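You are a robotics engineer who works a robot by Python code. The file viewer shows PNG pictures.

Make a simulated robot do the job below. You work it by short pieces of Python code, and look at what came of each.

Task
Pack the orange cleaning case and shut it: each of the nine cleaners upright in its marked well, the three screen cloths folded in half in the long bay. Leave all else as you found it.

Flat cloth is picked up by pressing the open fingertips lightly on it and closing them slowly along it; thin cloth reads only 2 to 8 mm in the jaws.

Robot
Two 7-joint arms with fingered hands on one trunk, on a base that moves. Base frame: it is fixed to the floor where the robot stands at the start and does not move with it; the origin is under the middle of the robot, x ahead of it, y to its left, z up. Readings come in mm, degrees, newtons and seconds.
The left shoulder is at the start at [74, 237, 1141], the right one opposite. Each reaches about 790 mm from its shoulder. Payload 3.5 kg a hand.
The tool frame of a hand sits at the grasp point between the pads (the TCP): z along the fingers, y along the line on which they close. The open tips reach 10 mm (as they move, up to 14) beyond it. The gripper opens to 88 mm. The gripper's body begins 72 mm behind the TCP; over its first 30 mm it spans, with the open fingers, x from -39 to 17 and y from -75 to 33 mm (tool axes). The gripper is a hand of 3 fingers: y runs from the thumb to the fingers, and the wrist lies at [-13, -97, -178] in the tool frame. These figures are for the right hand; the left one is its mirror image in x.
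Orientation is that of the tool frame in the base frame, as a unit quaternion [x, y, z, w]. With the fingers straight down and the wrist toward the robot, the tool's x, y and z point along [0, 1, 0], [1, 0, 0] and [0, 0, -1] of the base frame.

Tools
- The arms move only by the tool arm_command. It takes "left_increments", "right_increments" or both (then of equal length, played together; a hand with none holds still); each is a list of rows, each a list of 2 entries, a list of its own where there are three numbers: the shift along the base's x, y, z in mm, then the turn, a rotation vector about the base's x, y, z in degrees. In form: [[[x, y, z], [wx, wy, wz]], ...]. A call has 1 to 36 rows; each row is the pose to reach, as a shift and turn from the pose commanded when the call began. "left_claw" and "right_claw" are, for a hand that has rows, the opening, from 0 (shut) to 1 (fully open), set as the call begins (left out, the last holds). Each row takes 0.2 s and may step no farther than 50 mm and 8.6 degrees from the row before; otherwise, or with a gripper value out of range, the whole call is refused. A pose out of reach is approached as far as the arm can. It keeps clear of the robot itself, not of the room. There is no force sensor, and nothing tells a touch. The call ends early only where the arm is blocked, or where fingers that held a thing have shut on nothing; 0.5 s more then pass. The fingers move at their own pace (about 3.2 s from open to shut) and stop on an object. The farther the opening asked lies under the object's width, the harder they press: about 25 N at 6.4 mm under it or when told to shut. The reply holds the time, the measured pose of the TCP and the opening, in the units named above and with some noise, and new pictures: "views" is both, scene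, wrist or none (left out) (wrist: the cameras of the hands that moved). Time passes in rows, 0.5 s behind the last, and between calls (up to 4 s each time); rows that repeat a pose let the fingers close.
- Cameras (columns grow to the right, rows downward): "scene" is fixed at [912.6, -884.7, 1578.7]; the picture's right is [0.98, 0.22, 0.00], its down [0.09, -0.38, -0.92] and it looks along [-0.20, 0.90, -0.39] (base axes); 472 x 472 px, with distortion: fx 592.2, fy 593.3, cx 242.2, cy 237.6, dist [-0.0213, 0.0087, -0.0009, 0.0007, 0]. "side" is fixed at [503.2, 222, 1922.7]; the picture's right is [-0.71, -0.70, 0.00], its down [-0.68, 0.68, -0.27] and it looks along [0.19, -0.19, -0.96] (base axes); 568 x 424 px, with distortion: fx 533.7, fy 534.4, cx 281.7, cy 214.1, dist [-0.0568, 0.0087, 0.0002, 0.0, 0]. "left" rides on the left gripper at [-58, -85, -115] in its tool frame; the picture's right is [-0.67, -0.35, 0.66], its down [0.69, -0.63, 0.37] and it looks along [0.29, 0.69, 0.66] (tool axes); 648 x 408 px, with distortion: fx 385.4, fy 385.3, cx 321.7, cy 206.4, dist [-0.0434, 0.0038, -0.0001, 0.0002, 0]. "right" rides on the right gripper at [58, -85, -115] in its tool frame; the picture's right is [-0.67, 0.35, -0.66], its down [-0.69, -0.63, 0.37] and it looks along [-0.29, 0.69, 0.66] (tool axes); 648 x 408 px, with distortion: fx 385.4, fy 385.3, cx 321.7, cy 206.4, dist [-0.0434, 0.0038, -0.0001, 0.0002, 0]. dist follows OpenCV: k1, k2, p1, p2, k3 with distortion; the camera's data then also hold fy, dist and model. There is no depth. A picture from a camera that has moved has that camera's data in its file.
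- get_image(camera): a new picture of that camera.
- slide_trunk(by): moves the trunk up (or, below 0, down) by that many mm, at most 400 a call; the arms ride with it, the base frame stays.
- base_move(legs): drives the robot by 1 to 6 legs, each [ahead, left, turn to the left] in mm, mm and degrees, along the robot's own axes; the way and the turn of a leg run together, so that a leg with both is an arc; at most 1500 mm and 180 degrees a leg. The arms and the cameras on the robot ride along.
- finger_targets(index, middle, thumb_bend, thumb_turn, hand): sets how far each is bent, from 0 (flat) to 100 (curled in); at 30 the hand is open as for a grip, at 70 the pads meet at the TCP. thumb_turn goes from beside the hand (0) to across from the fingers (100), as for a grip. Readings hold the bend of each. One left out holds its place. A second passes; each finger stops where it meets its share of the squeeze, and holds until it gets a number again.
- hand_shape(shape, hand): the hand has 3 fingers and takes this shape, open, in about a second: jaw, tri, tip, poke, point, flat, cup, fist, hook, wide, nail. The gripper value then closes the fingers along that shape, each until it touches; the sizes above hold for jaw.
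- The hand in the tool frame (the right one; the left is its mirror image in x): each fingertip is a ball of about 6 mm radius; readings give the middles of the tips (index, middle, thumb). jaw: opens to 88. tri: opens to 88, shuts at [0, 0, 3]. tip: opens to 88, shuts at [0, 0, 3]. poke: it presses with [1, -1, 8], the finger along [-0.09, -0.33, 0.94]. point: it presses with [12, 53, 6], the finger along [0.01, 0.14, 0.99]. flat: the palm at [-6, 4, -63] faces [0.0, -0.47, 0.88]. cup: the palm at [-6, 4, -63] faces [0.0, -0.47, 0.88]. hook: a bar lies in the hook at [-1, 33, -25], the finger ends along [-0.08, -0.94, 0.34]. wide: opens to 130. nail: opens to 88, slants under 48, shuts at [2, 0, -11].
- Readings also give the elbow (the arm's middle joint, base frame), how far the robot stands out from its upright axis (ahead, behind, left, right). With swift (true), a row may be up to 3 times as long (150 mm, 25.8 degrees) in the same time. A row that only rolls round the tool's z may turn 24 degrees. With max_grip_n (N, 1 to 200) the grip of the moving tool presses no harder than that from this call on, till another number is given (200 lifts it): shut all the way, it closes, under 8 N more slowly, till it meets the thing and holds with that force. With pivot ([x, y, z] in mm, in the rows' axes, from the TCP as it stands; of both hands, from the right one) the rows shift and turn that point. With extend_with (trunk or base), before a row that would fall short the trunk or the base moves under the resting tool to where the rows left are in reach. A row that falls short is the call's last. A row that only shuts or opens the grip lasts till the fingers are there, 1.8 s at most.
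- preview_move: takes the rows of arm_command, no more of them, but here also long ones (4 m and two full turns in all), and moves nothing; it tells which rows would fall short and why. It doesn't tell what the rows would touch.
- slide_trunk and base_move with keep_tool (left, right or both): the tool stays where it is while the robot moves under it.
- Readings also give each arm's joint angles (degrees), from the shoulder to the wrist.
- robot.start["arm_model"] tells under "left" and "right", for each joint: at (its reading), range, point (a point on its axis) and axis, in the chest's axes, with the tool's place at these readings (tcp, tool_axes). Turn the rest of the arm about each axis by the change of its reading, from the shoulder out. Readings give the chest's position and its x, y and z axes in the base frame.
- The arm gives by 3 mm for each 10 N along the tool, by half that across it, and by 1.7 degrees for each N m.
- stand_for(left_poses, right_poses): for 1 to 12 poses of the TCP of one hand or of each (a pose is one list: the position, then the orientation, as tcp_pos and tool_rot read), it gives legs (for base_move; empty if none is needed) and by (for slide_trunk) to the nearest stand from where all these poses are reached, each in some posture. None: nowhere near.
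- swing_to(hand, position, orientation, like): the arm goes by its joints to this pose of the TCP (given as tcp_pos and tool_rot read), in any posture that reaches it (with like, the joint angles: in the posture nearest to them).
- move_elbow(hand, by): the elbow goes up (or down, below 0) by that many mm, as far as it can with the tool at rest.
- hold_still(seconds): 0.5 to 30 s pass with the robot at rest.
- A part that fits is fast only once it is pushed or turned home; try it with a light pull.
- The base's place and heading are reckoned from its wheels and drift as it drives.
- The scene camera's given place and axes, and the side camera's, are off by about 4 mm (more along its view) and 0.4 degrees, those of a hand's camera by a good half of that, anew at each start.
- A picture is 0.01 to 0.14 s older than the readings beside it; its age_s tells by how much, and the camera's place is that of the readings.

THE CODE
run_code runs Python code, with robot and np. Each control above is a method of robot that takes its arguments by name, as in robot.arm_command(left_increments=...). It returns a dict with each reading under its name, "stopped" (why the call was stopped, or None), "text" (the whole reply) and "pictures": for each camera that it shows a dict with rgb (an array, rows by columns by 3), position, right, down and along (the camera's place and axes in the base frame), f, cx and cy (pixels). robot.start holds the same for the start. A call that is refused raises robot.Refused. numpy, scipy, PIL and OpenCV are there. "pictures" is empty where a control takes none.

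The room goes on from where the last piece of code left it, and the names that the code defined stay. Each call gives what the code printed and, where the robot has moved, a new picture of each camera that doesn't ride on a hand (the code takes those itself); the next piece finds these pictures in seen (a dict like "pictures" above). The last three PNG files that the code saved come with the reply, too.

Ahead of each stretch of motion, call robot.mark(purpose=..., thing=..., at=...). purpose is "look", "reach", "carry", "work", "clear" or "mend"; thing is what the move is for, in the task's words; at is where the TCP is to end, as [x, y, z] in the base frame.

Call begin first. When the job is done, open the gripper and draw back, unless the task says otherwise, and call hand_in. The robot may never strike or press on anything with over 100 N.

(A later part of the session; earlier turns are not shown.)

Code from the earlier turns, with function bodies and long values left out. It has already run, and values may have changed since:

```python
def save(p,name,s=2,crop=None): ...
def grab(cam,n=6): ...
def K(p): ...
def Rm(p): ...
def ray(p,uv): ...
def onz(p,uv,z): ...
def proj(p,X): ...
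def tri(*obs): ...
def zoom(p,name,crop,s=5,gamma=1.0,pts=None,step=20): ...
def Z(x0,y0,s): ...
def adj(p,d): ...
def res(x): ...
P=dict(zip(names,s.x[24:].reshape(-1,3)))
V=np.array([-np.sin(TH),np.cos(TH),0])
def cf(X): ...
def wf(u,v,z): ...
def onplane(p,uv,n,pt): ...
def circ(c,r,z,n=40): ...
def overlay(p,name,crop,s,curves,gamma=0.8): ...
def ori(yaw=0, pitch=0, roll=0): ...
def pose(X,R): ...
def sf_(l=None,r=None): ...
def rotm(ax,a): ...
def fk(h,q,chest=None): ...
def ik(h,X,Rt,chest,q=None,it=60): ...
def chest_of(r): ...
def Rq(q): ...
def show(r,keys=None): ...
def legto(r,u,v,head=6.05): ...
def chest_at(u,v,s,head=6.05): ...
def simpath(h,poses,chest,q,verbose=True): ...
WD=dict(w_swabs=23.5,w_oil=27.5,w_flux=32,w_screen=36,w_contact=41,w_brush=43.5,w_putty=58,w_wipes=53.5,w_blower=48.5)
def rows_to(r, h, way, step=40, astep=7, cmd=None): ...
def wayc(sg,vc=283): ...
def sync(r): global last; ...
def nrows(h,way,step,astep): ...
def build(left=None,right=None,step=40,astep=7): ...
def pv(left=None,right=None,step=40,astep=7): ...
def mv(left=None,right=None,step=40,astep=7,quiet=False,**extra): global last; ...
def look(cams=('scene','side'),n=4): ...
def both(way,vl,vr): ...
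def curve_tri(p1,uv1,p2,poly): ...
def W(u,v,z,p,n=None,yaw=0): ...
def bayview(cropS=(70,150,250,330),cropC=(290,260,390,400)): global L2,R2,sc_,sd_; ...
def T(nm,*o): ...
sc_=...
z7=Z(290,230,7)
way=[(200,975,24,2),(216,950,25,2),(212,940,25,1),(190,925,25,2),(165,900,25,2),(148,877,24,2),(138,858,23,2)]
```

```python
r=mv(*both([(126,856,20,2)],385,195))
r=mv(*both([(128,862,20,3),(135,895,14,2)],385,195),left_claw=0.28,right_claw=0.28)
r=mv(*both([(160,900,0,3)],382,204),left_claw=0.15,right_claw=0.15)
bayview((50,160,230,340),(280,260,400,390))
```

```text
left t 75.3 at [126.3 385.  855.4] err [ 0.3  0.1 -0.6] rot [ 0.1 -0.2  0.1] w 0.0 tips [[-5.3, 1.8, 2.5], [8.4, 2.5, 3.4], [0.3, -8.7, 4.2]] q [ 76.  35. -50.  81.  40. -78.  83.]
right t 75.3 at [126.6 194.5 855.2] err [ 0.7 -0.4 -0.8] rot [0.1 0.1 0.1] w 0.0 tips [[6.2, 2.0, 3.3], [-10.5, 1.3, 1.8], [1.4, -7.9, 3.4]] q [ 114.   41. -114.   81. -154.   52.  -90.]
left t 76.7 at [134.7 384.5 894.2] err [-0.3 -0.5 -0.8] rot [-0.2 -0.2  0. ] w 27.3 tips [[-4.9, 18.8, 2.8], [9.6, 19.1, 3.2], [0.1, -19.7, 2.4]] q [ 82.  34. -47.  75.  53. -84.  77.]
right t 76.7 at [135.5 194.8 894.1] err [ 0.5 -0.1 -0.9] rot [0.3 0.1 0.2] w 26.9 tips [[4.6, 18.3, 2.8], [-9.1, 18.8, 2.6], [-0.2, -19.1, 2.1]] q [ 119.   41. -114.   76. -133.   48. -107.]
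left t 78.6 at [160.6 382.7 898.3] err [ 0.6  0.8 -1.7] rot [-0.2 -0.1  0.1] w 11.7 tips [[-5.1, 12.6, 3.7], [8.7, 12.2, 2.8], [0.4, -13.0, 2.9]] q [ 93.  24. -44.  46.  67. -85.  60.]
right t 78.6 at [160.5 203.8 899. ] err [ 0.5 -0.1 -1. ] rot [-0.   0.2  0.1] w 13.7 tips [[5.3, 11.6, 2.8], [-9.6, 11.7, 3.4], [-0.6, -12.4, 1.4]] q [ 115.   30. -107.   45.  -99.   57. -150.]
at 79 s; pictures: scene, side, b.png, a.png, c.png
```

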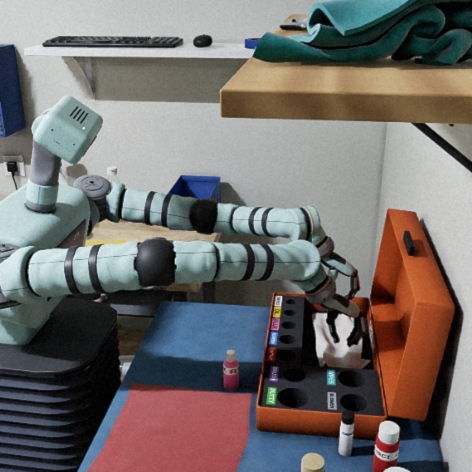

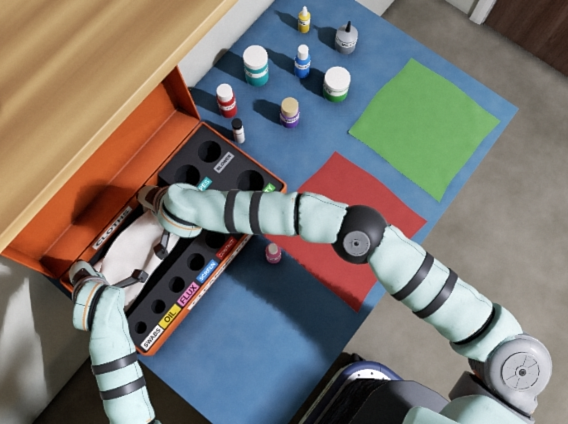

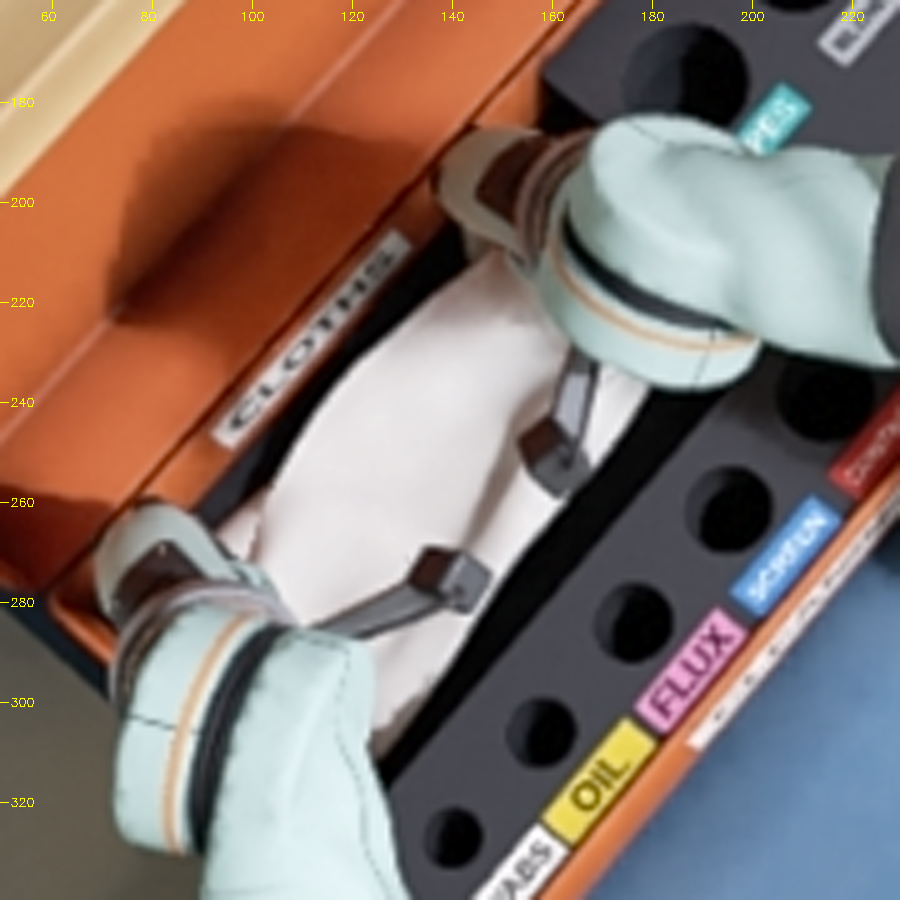

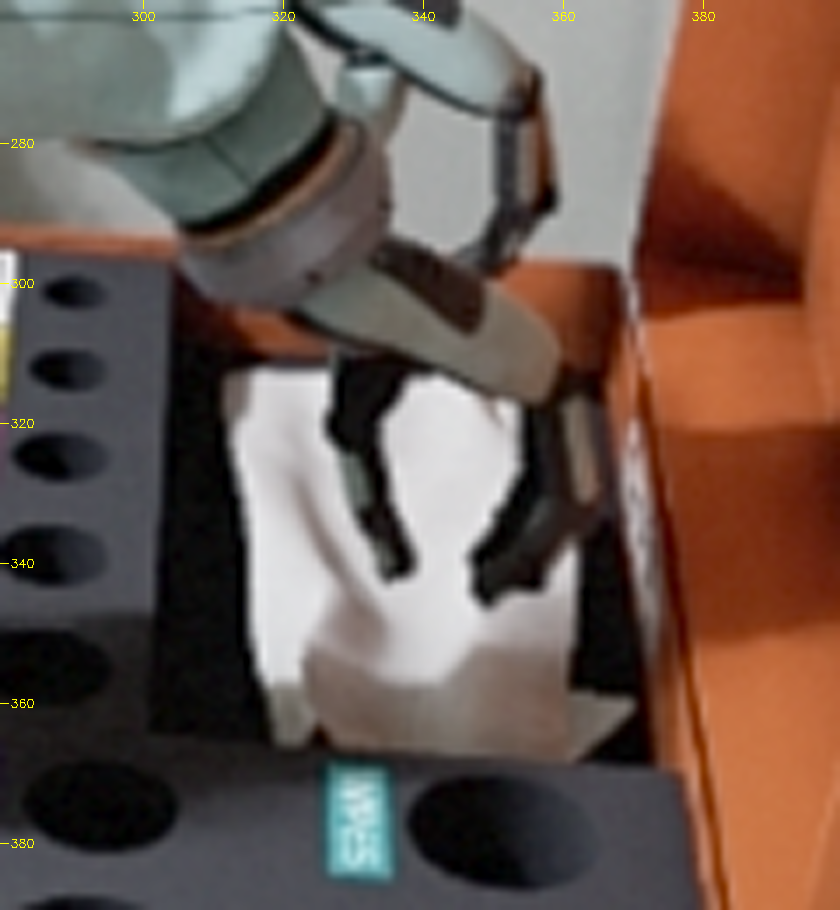

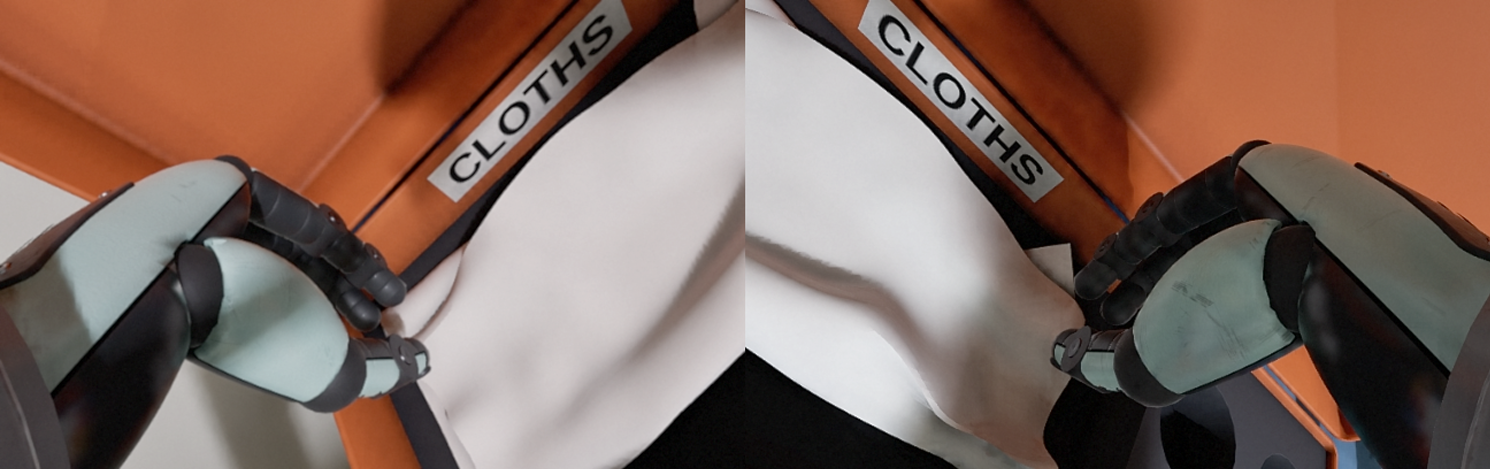

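```python
sc_,sd_,L2,R2=look(('scene','side','left','right'),10)
zoom(R2,'b.png',(100,120,360,408),3.5,0.7);zoom(L2,'c.png',(300,160,520,408),3.5,0.7);zoom(sc_,'a.png',(305,330,380,375),13,0.7,step=10)
```

```text
at 79 s; pictures: b.png, c.png, a.png
```

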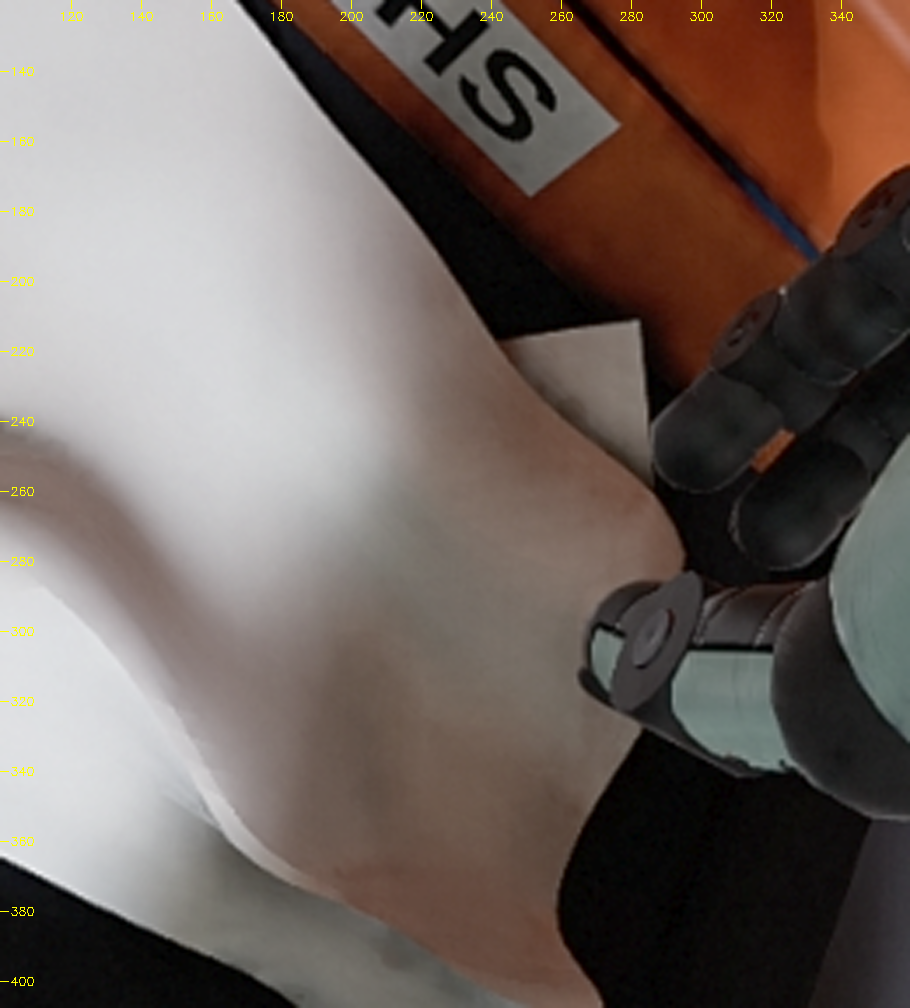

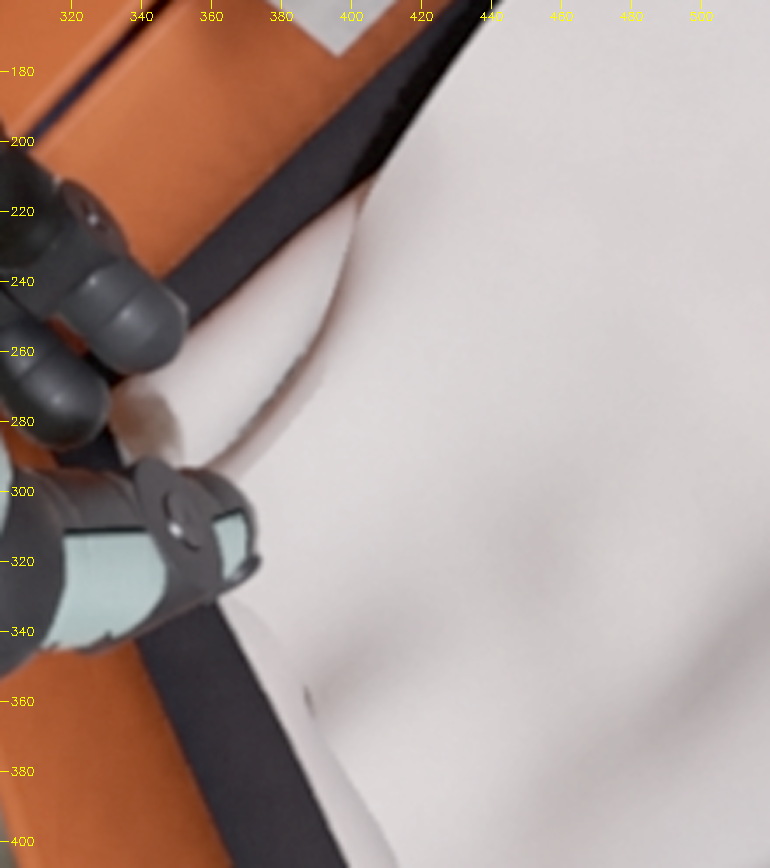

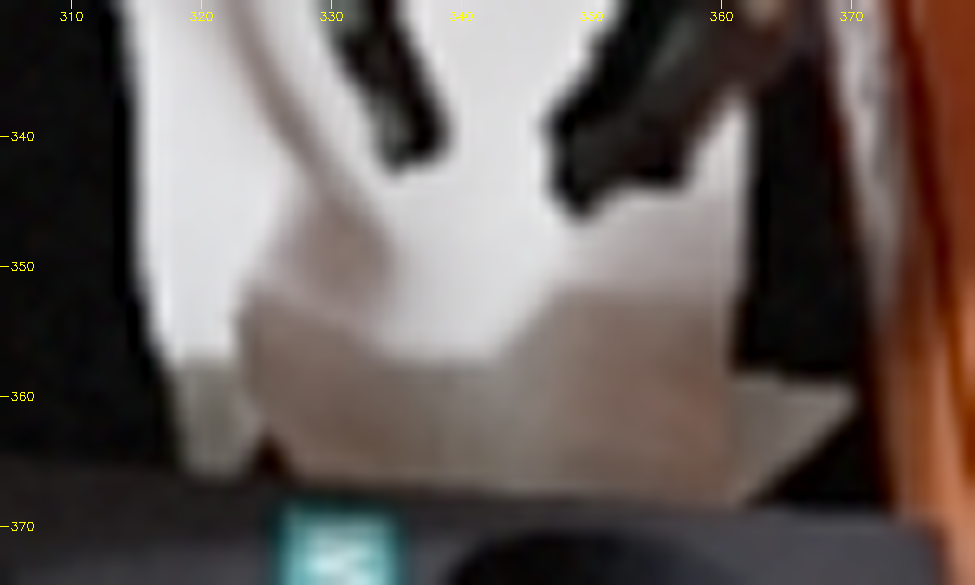

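```python
robot.mark(purpose='work',thing='white screen cloth',at=wf(158,203,845).round().tolist())
r=mv([W(156,386,856,2,2),W(156,386,843.5,2,2)],[W(157,203,856,-2,2),W(157,203,843,-2,2)])
print(r['left_bend'],r['right_bend'])
r=robot.finger_targets(thumb_bend=22,hand='right');show(r,['right_tcp','right_bend','right_fingertips'])
r=robot.finger_targets(index=30,middle=30,hand='left');show(r,['left_tcp','left_bend','left_fingertips']);last=r
bayview((50,160,230,340),(280,260,400,390))
```

```text
left t 79.9 at [154.5 386.2 845.2] err [-1.5  0.   1.7] rot [-0.1  0.   0.1] w 12.1 tips [[-5.1, 12.6, 3.7], [8.7, 12.2, 2.8], [0.7, -12.5, 1.8]] q [ 86.  25. -46.  50.  61. -78.  62.]
right t 79.9 at [156.9 202.4 845.3] err [-0.  -0.6  2.3] rot [ 0.3 -0.   0.1] w 13.7 tips [[5.3, 11.6, 2.8], [-9.6, 11.7, 3.4], [-0.6, -12.4, 1.4]] q [ 109.   27. -107.   41.  -99.   54. -150.]
[63.0, 64.0, 65.0, 100.0] [65.0, 65.0, 64.0, 100.0]
stopped: None
  right_tcp_pos [880.0, 184.8, 845.2]
  right_bend [65.0, 65.0, 28.0, 100.0]
  right_fingertips [[5.3, 11.6, 2.8], [-8.9, 11.3, 3.0], [-6.6, -53.9, -1.2]]
stopped: None
  left_tcp_pos [858.0, 367.3, 844.8]
  left_bend [32.0, 31.0, 63.0, 100.0]
  left_fingertips [[-5.0, 46.8, 2.5], [8.5, 48.8, 2.8], [-1.5, -12.6, 2.7]]
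at 83 s; pictures: scene, side, b.png, a.png, c.png
```

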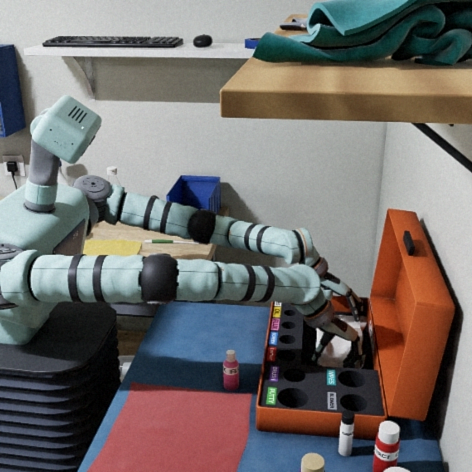

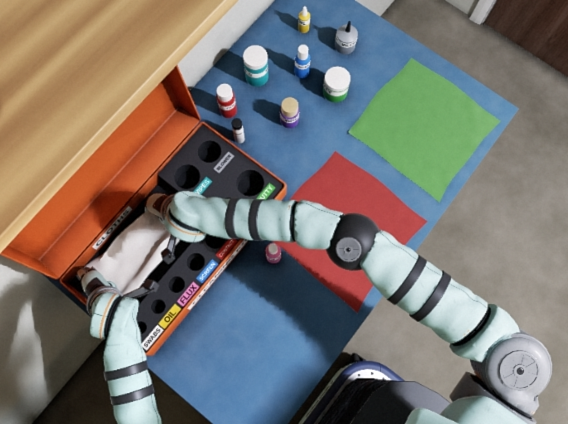

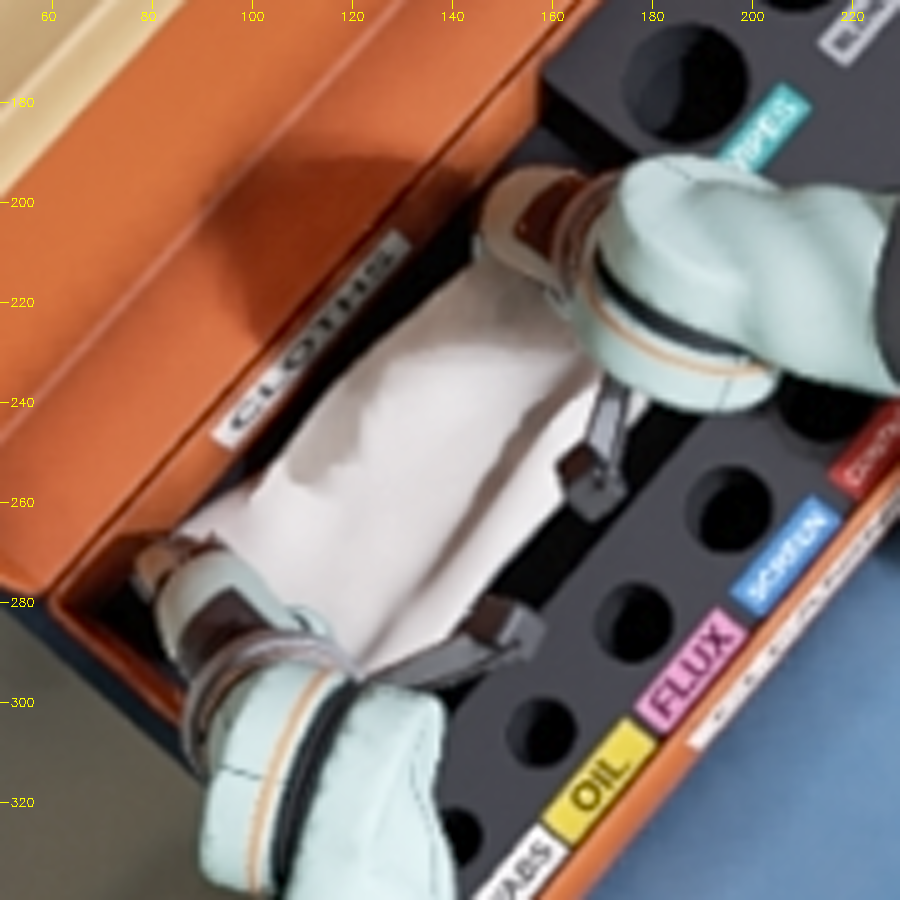

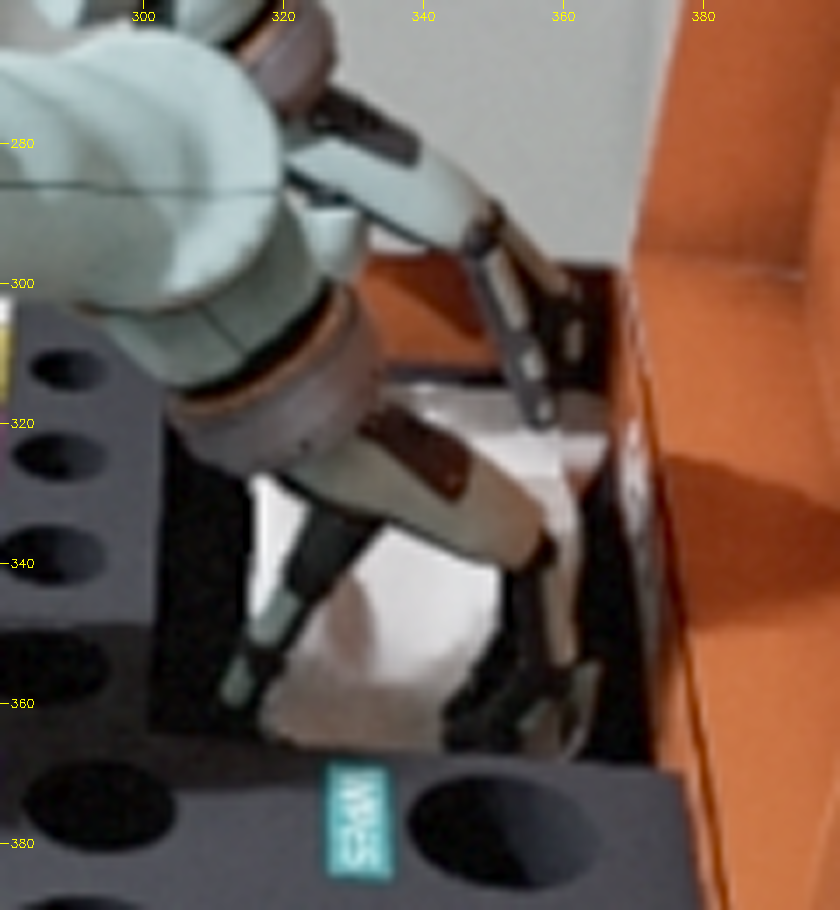

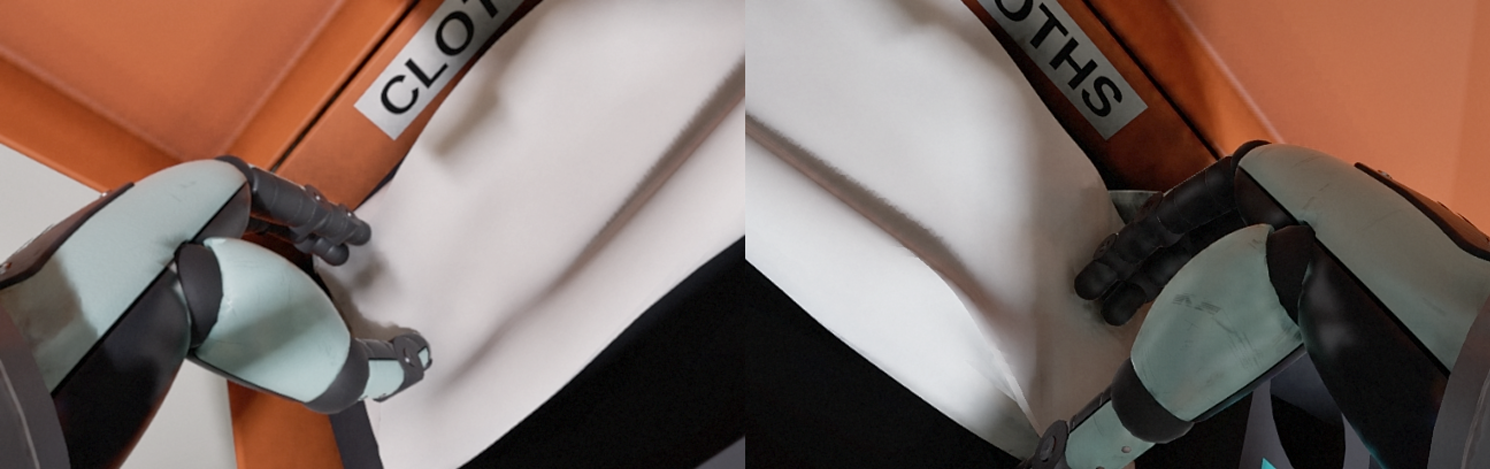

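```python
r=mv(None,[W(157,203,843,3.5,2)])
r=robot.finger_targets(index=30,middle=30,hand='right');show(r,['right_tcp','right_bend','right_fingertips']);last=r
r=mv(None,[W(157,203,843,-1,2)])
bayview((50,160,230,340),(280,260,400,390))
```

```text
right t 83.4 at [156.3 202.5 844.1] err [-0.6 -0.6  1.1] rot [-0.1 -0.3  0. ] w 52.6 tips [[5.3, 11.6, 2.8], [-9.3, 12.5, 3.6], [-5.9, -54.8, -0.6]] q [ 111.   30. -111.   52. -108.   47. -134.]
stopped: None
  right_tcp_pos [879.1, 185.0, 842.3]
  right_bend [34.0, 31.0, 29.0, 100.0]
  right_fingertips [[5.5, 43.6, 3.7], [-9.7, 49.0, 3.6], [-5.9, -54.8, -0.6]]
right t 85.4 at [156.7 203.4 845.1] err [-0.3  0.4  2.1] rot [ 0.1 -0.5  0.1] w 86.2 tips [[4.9, 45.6, 3.1], [-9.2, 49.8, 2.3], [-5.9, -54.8, -0.6]] q [ 110.   28. -108.   44. -101.   52. -146.]
at 85 s; pictures: scene, side, b.png, a.png, c.png
```

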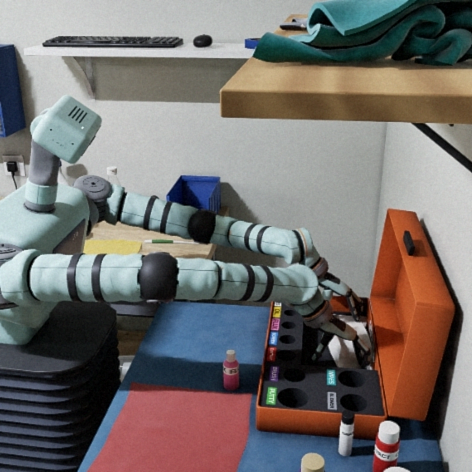

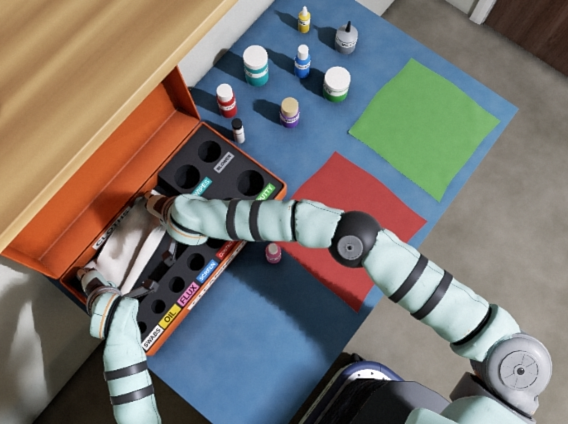

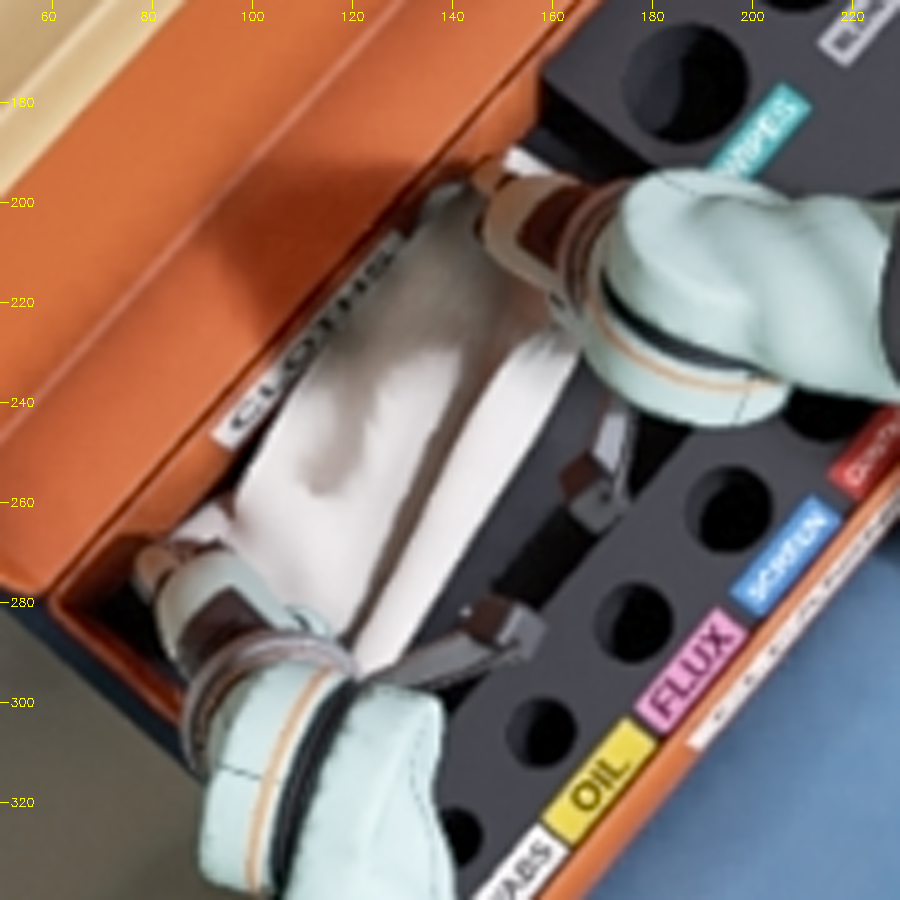

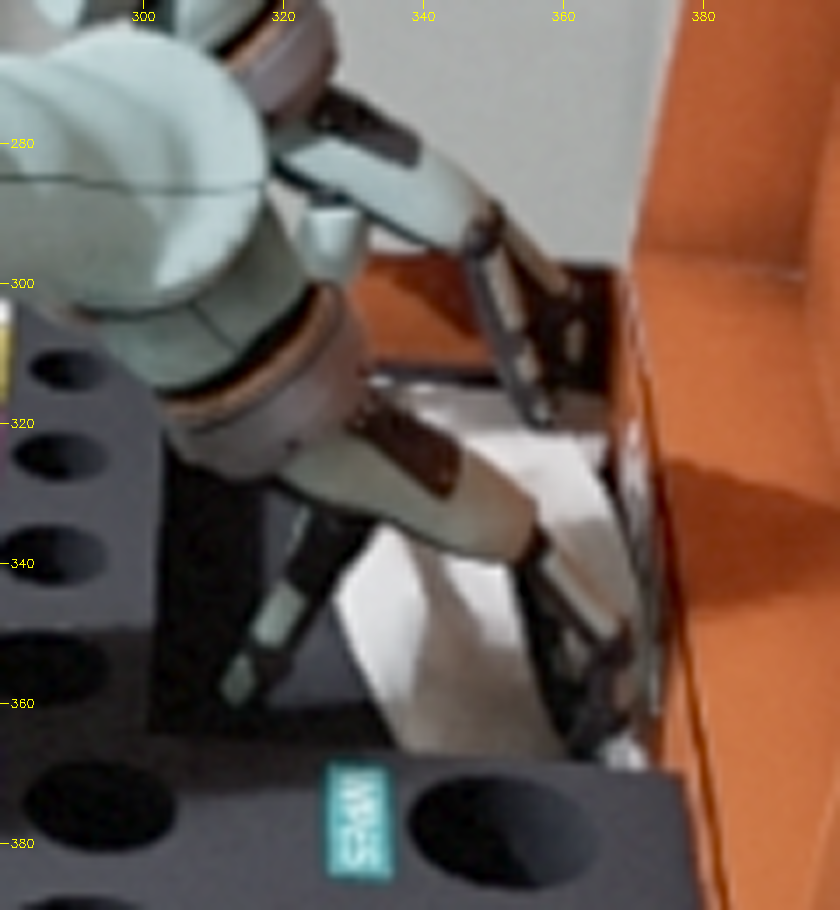

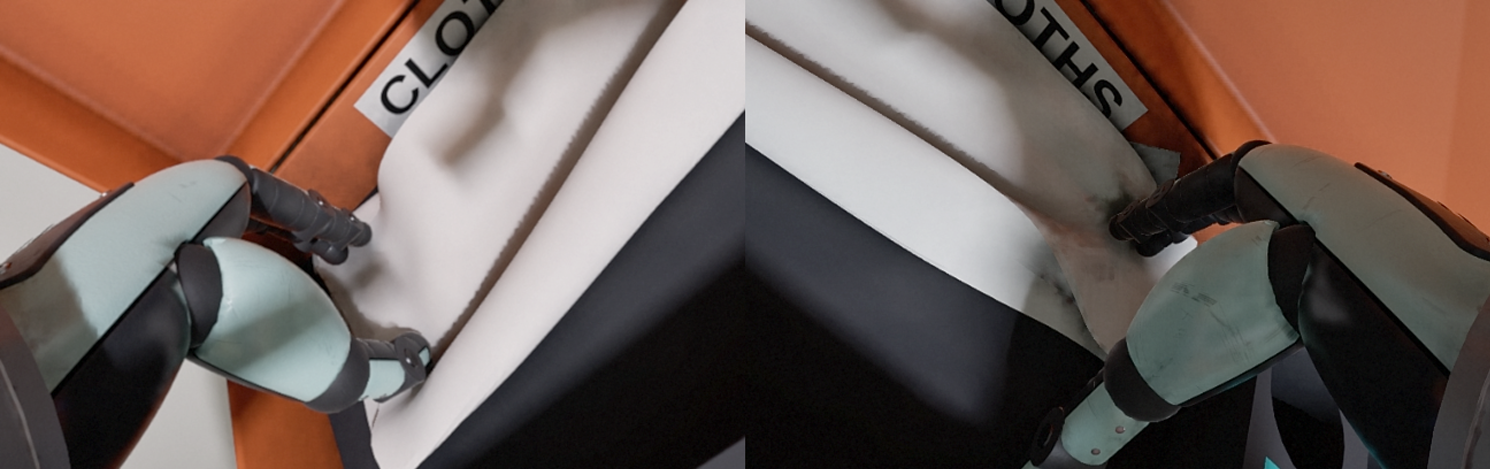

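```python
robot.mark(purpose='mend',thing='white screen cloth',at=wf(150,200,845).round().tolist())
r=robot.finger_targets(index=68,middle=68,hand='right');show(r,['right_tcp','right_bend','right_fingertips']);last=r
r=mv(None,[W(149,199,843,-1,2)])
bayview((50,160,230,340),(280,260,400,390))
```

```text
stopped: None
  right_tcp_pos [880.1, 185.9, 846.0]
  right_bend [63.0, 65.0, 21.0, 100.0]
  right_fingertips [[4.8, 11.8, 4.8], [-9.8, 10.8, 3.6], [-5.9, -54.8, -0.6]]
right t 87.5 at [148.9 199.  845. ] err [-0.1  0.   2. ] rot [ 0.1 -0.3  0.1] w 49.5 tips [[5.3, 7.6, 3.6], [-8.7, 8.4, 2.5], [-5.9, -54.8, -0.6]] q [ 111.   30. -109.   50. -102.   51. -142.]
at 87 s; pictures: scene, side, b.png, a.png, c.png
```

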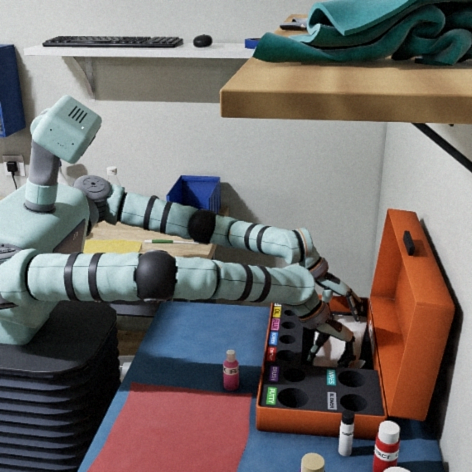

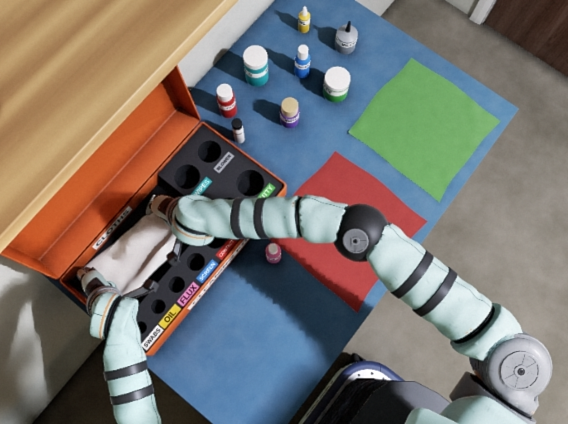

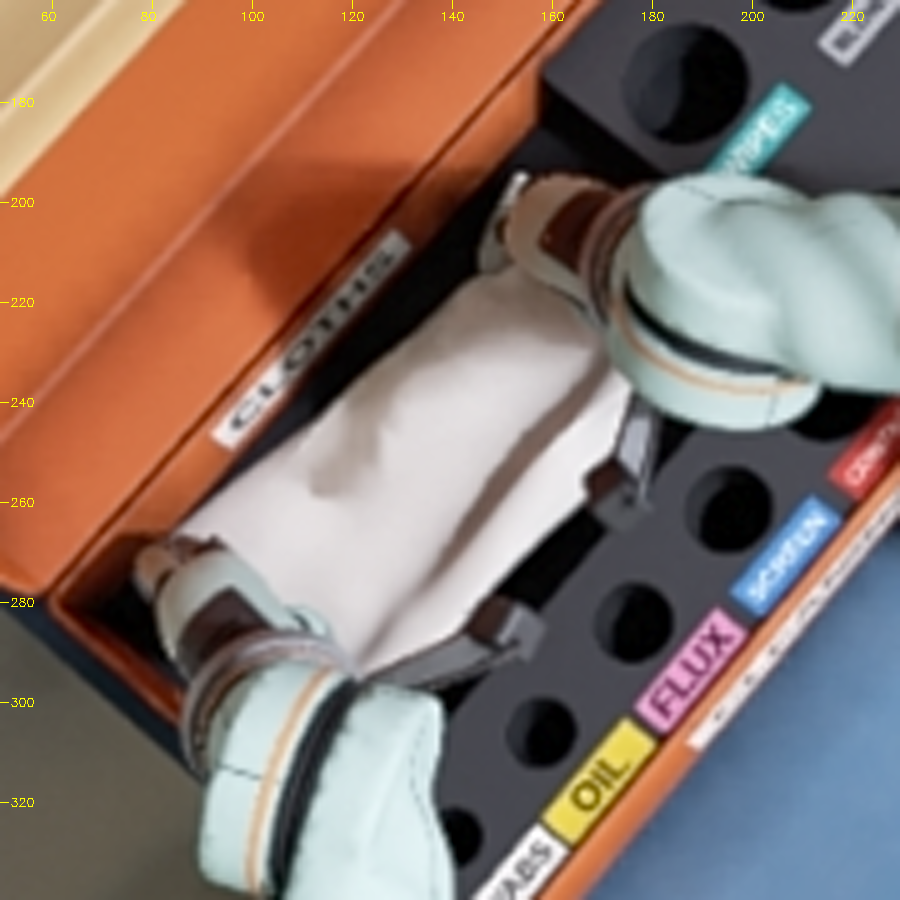

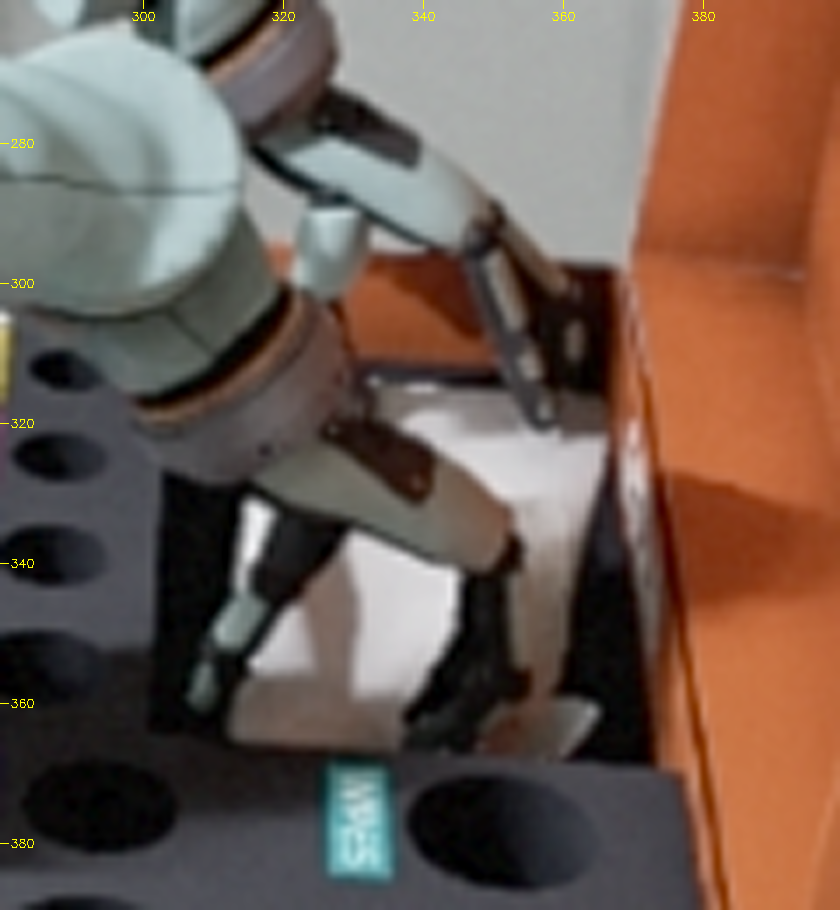

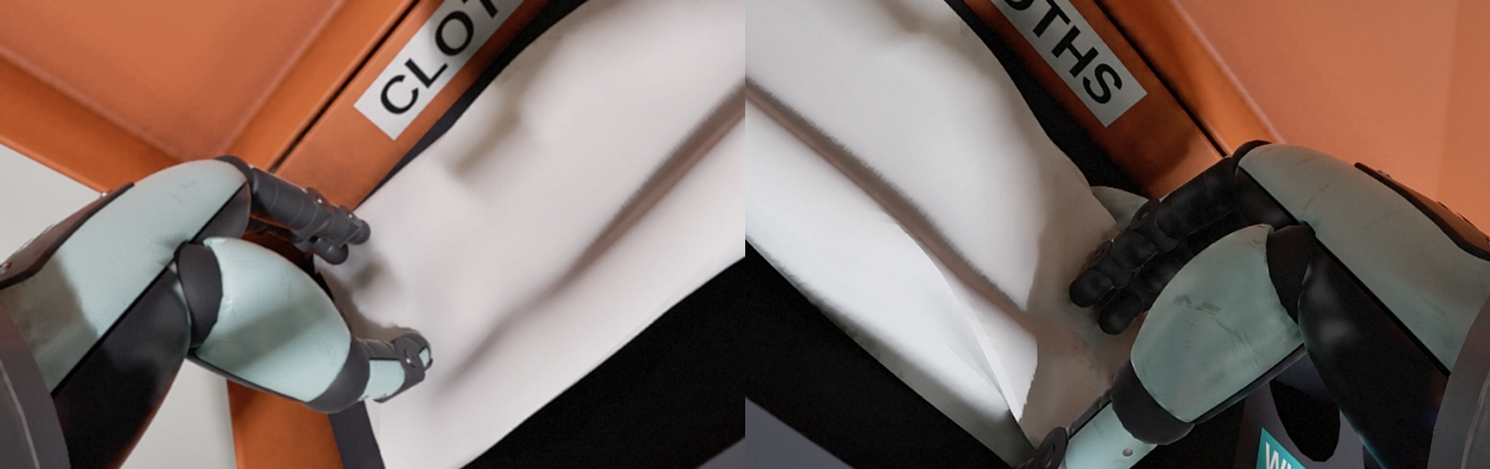

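```python
robot.mark(purpose='clear',thing='white screen cloth',at=wf(-20,196,1000).round().tolist())
r=mv([W(148,386,843.5,1,1),W(148,386,890,1,2)],[W(149,199,843,-1,1),W(149,199,890,0,2)],quiet=True)
r=mv(*both([(100,960,3,2),(-40,990,2)],383,197),left_claw=0.9,right_claw=0.9)
sc_,sd_,L2,R2=look(('scene','side','left','right'),8)
zoom(L2,'a.png',(320,0,648,260),3.5,0.9);zoom(R2,'b.png',(40,0,340,260),3.5,0.8);zoom(sd_,'c.png',(60,180,210,320),7,1.0,step=10)
```

```text
left t 91.5 at [-40.1 382.2 989.2] err [-0.1 -0.9 -0.8] rot [-0.3 -0.3 -0.1] w 79.2 tips [[-5.2, 40.9, 4.9], [9.5, 45.7, 2.9], [0.1, -46.1, 1.6]] q [  90.   48.  -46.  111.  100. -127.  115.]
right t 91.5 at [-39.7 196.4 989.1] err [ 0.3 -0.6 -0.9] rot [-0.1 -0.1  0.1] w 77.6 tips [[5.2, 45.0, 2.5], [-10.3, 45.0, 2.7], [-0.3, -46.2, 1.7]] q [ 143.   58. -116.  112. -117.   65. -111.]
at 92 s; pictures: scene, side, a.png, b.png, c.png
```

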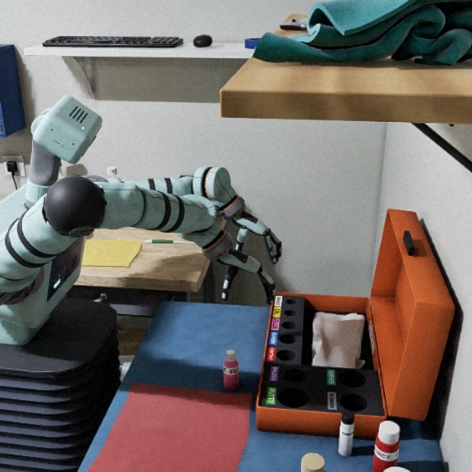

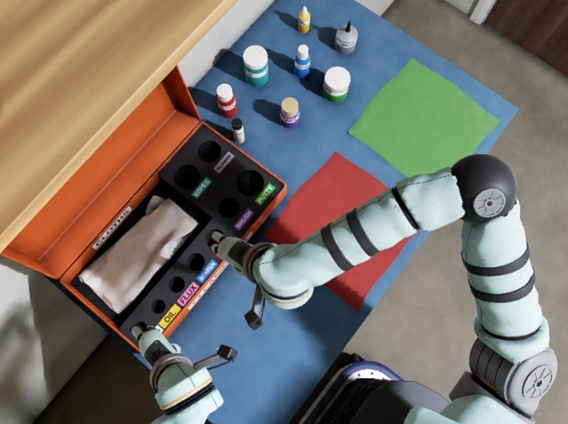

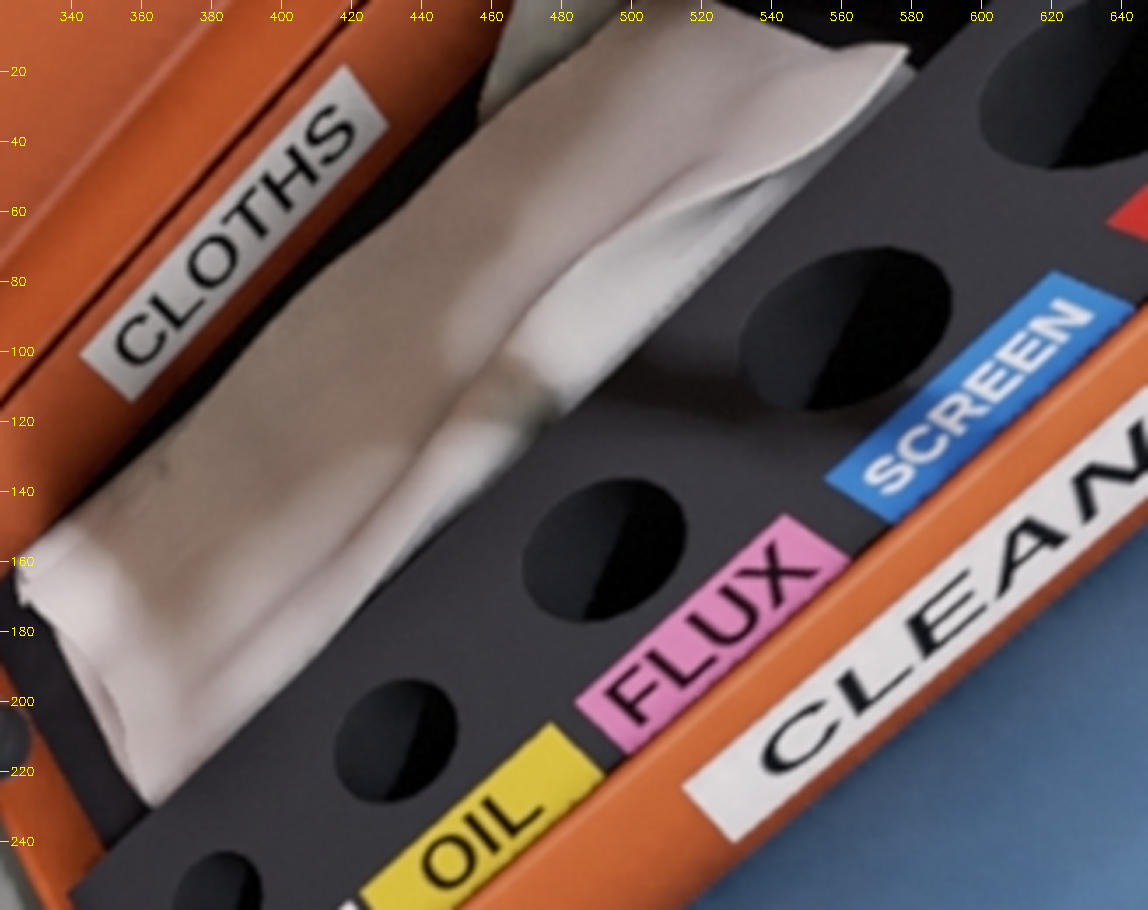

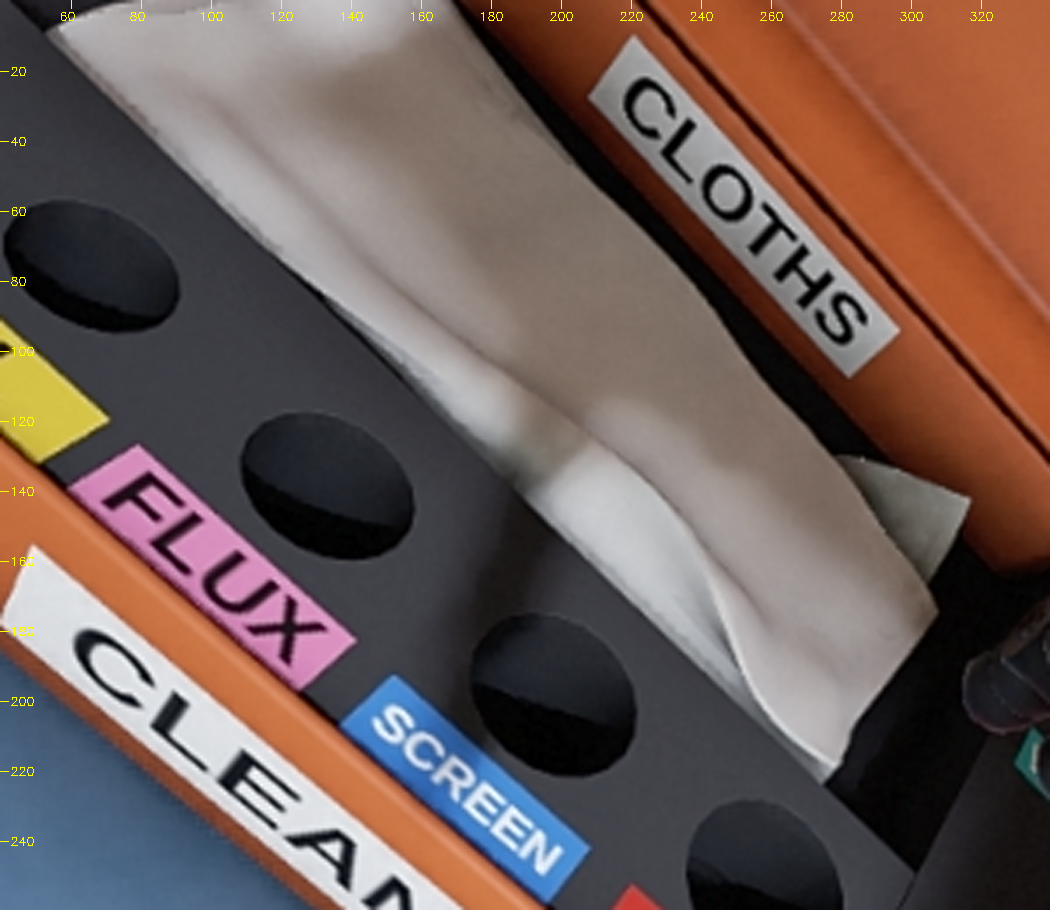

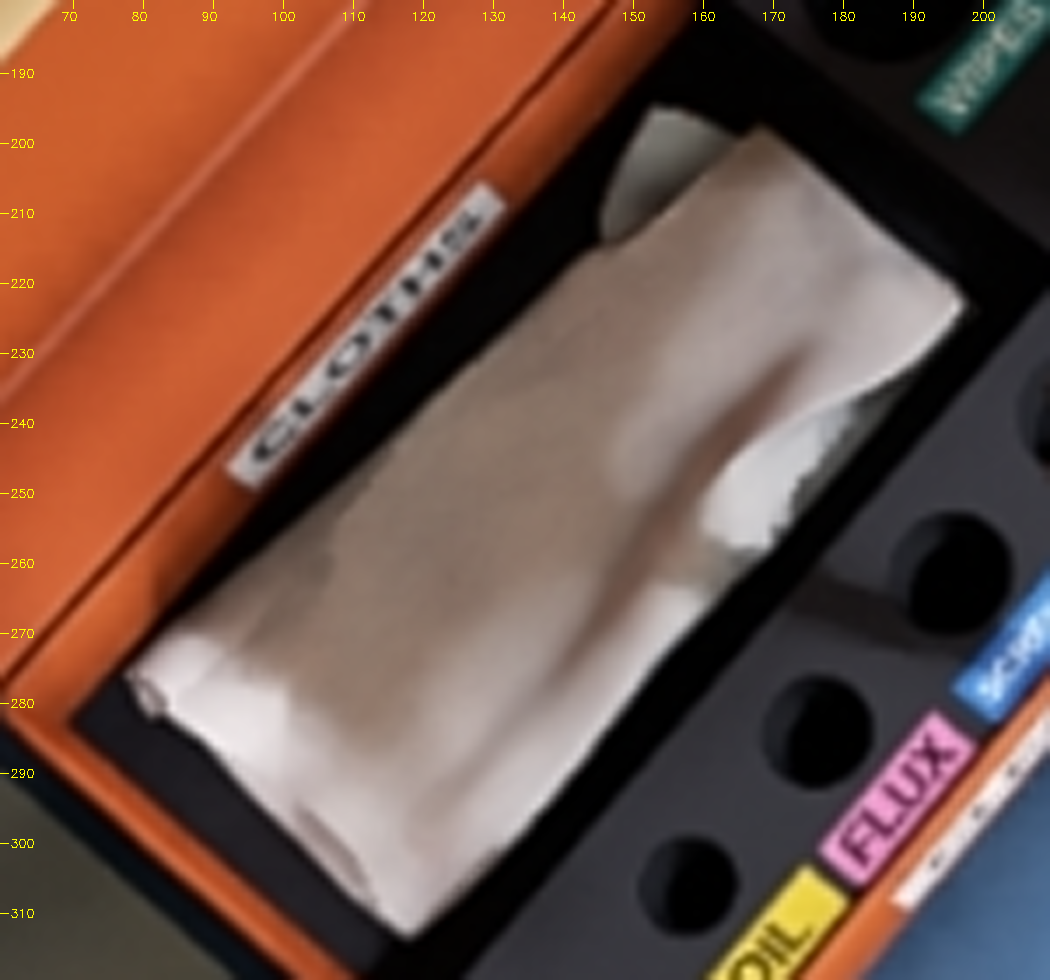

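```python
zs=Z(60,180,7);zl=Z(320,0,3.5);zr=Z(40,0,3.5)
T('bottom R corner',(sd_,zs(655,107)),(R2,zr(970,498)))
T('top R corner',(sd_,zs(762,125)),(R2,zr(938,612)))
T('fold R',(sd_,zs(965,303)),(R2,zr(835,765)),(L2,zl(908,47)))
T('fold L',(sd_,zs(410,938)),(R2,zr(48,32)),(L2,zl(152,806)))
T('top L',(sd_,zs(125,675)),(L2,zl(17,555)))
T('bottom L',(sd_,zs(152,718)),(L2,zl(22,603)))
print([cf(onz(sd_,zs(*p),838))[:2] for p in [(600,250),(450,380),(300,545),(850,440),(700,620),(550,800)]])
```

```text
bottom R corner [207.4 187.1 861.8] [1.3, 1.3]
top R corner [187.3 168.7 837.8] [1.1, 1.1]
fold R [ 98.5 174.2 851.5] [1.6, 1.4, 0.2]
fold L [103.4 415.  838.8] [0.9, 0.7, 0.4]
top L [222.1 410.3 839.6] [1.0, 1.0]
bottom L [208.  416.9 835.6] [1.0, 1.0]
[array([199.3, 227.7]), array([207.6, 285.7]), array([208.5, 350.6]), array([101.2, 224.5]), array([100.1, 292.7]), array([ 99.2, 359.5])]
at 92 s; pictures: none, as the robot has not moved
```

```python
def drive(u,v,head=6.05,**kw):
    global last
    old=last
    r=robot.base_move(legs=[legto(last,u,v,head)],**kw)
    # the commanded poses ride with the base
    x0,y0,h0=old['robot x, y, heading'];x1,y1,h1=r['robot x, y, heading']
    sync(r);print('stopped',r['stopped'],'base',cf([x1,y1,0]),h1,'L',cf(r['left_tcp_pos']),'R',cf(r['right_tcp_pos']))
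    return r
robot.mark(purpose='reach',thing='red screen cloth',at=wf(-137,-111,830).round().tolist())
r=drive(-596,-18)
sc_,sd_,L2,R2=look(('scene','side','left','right'),5)
red=[P['red_NL'],P['red_FL'],P['red_FR'],np.array([487.5,-199.7,822.7]),P['red_NL']]
cur=[circ(P[k],WD[k]/2,869.3) for k in WD]+[np.array(red)]
overlay(L2,'a.png',(0,0,648,408),2,cur,0.7);overlay(R2,'b.png',(0,0,648,408),2,cur,0.7)
```

```text
stopped None base [-596.3  -19.8    0. ] 6.5 L [-37.4  71.6 989.3] R [ -36.3 -114.3  989.1]
at 94 s; pictures: scene, side, a.png, b.png
```

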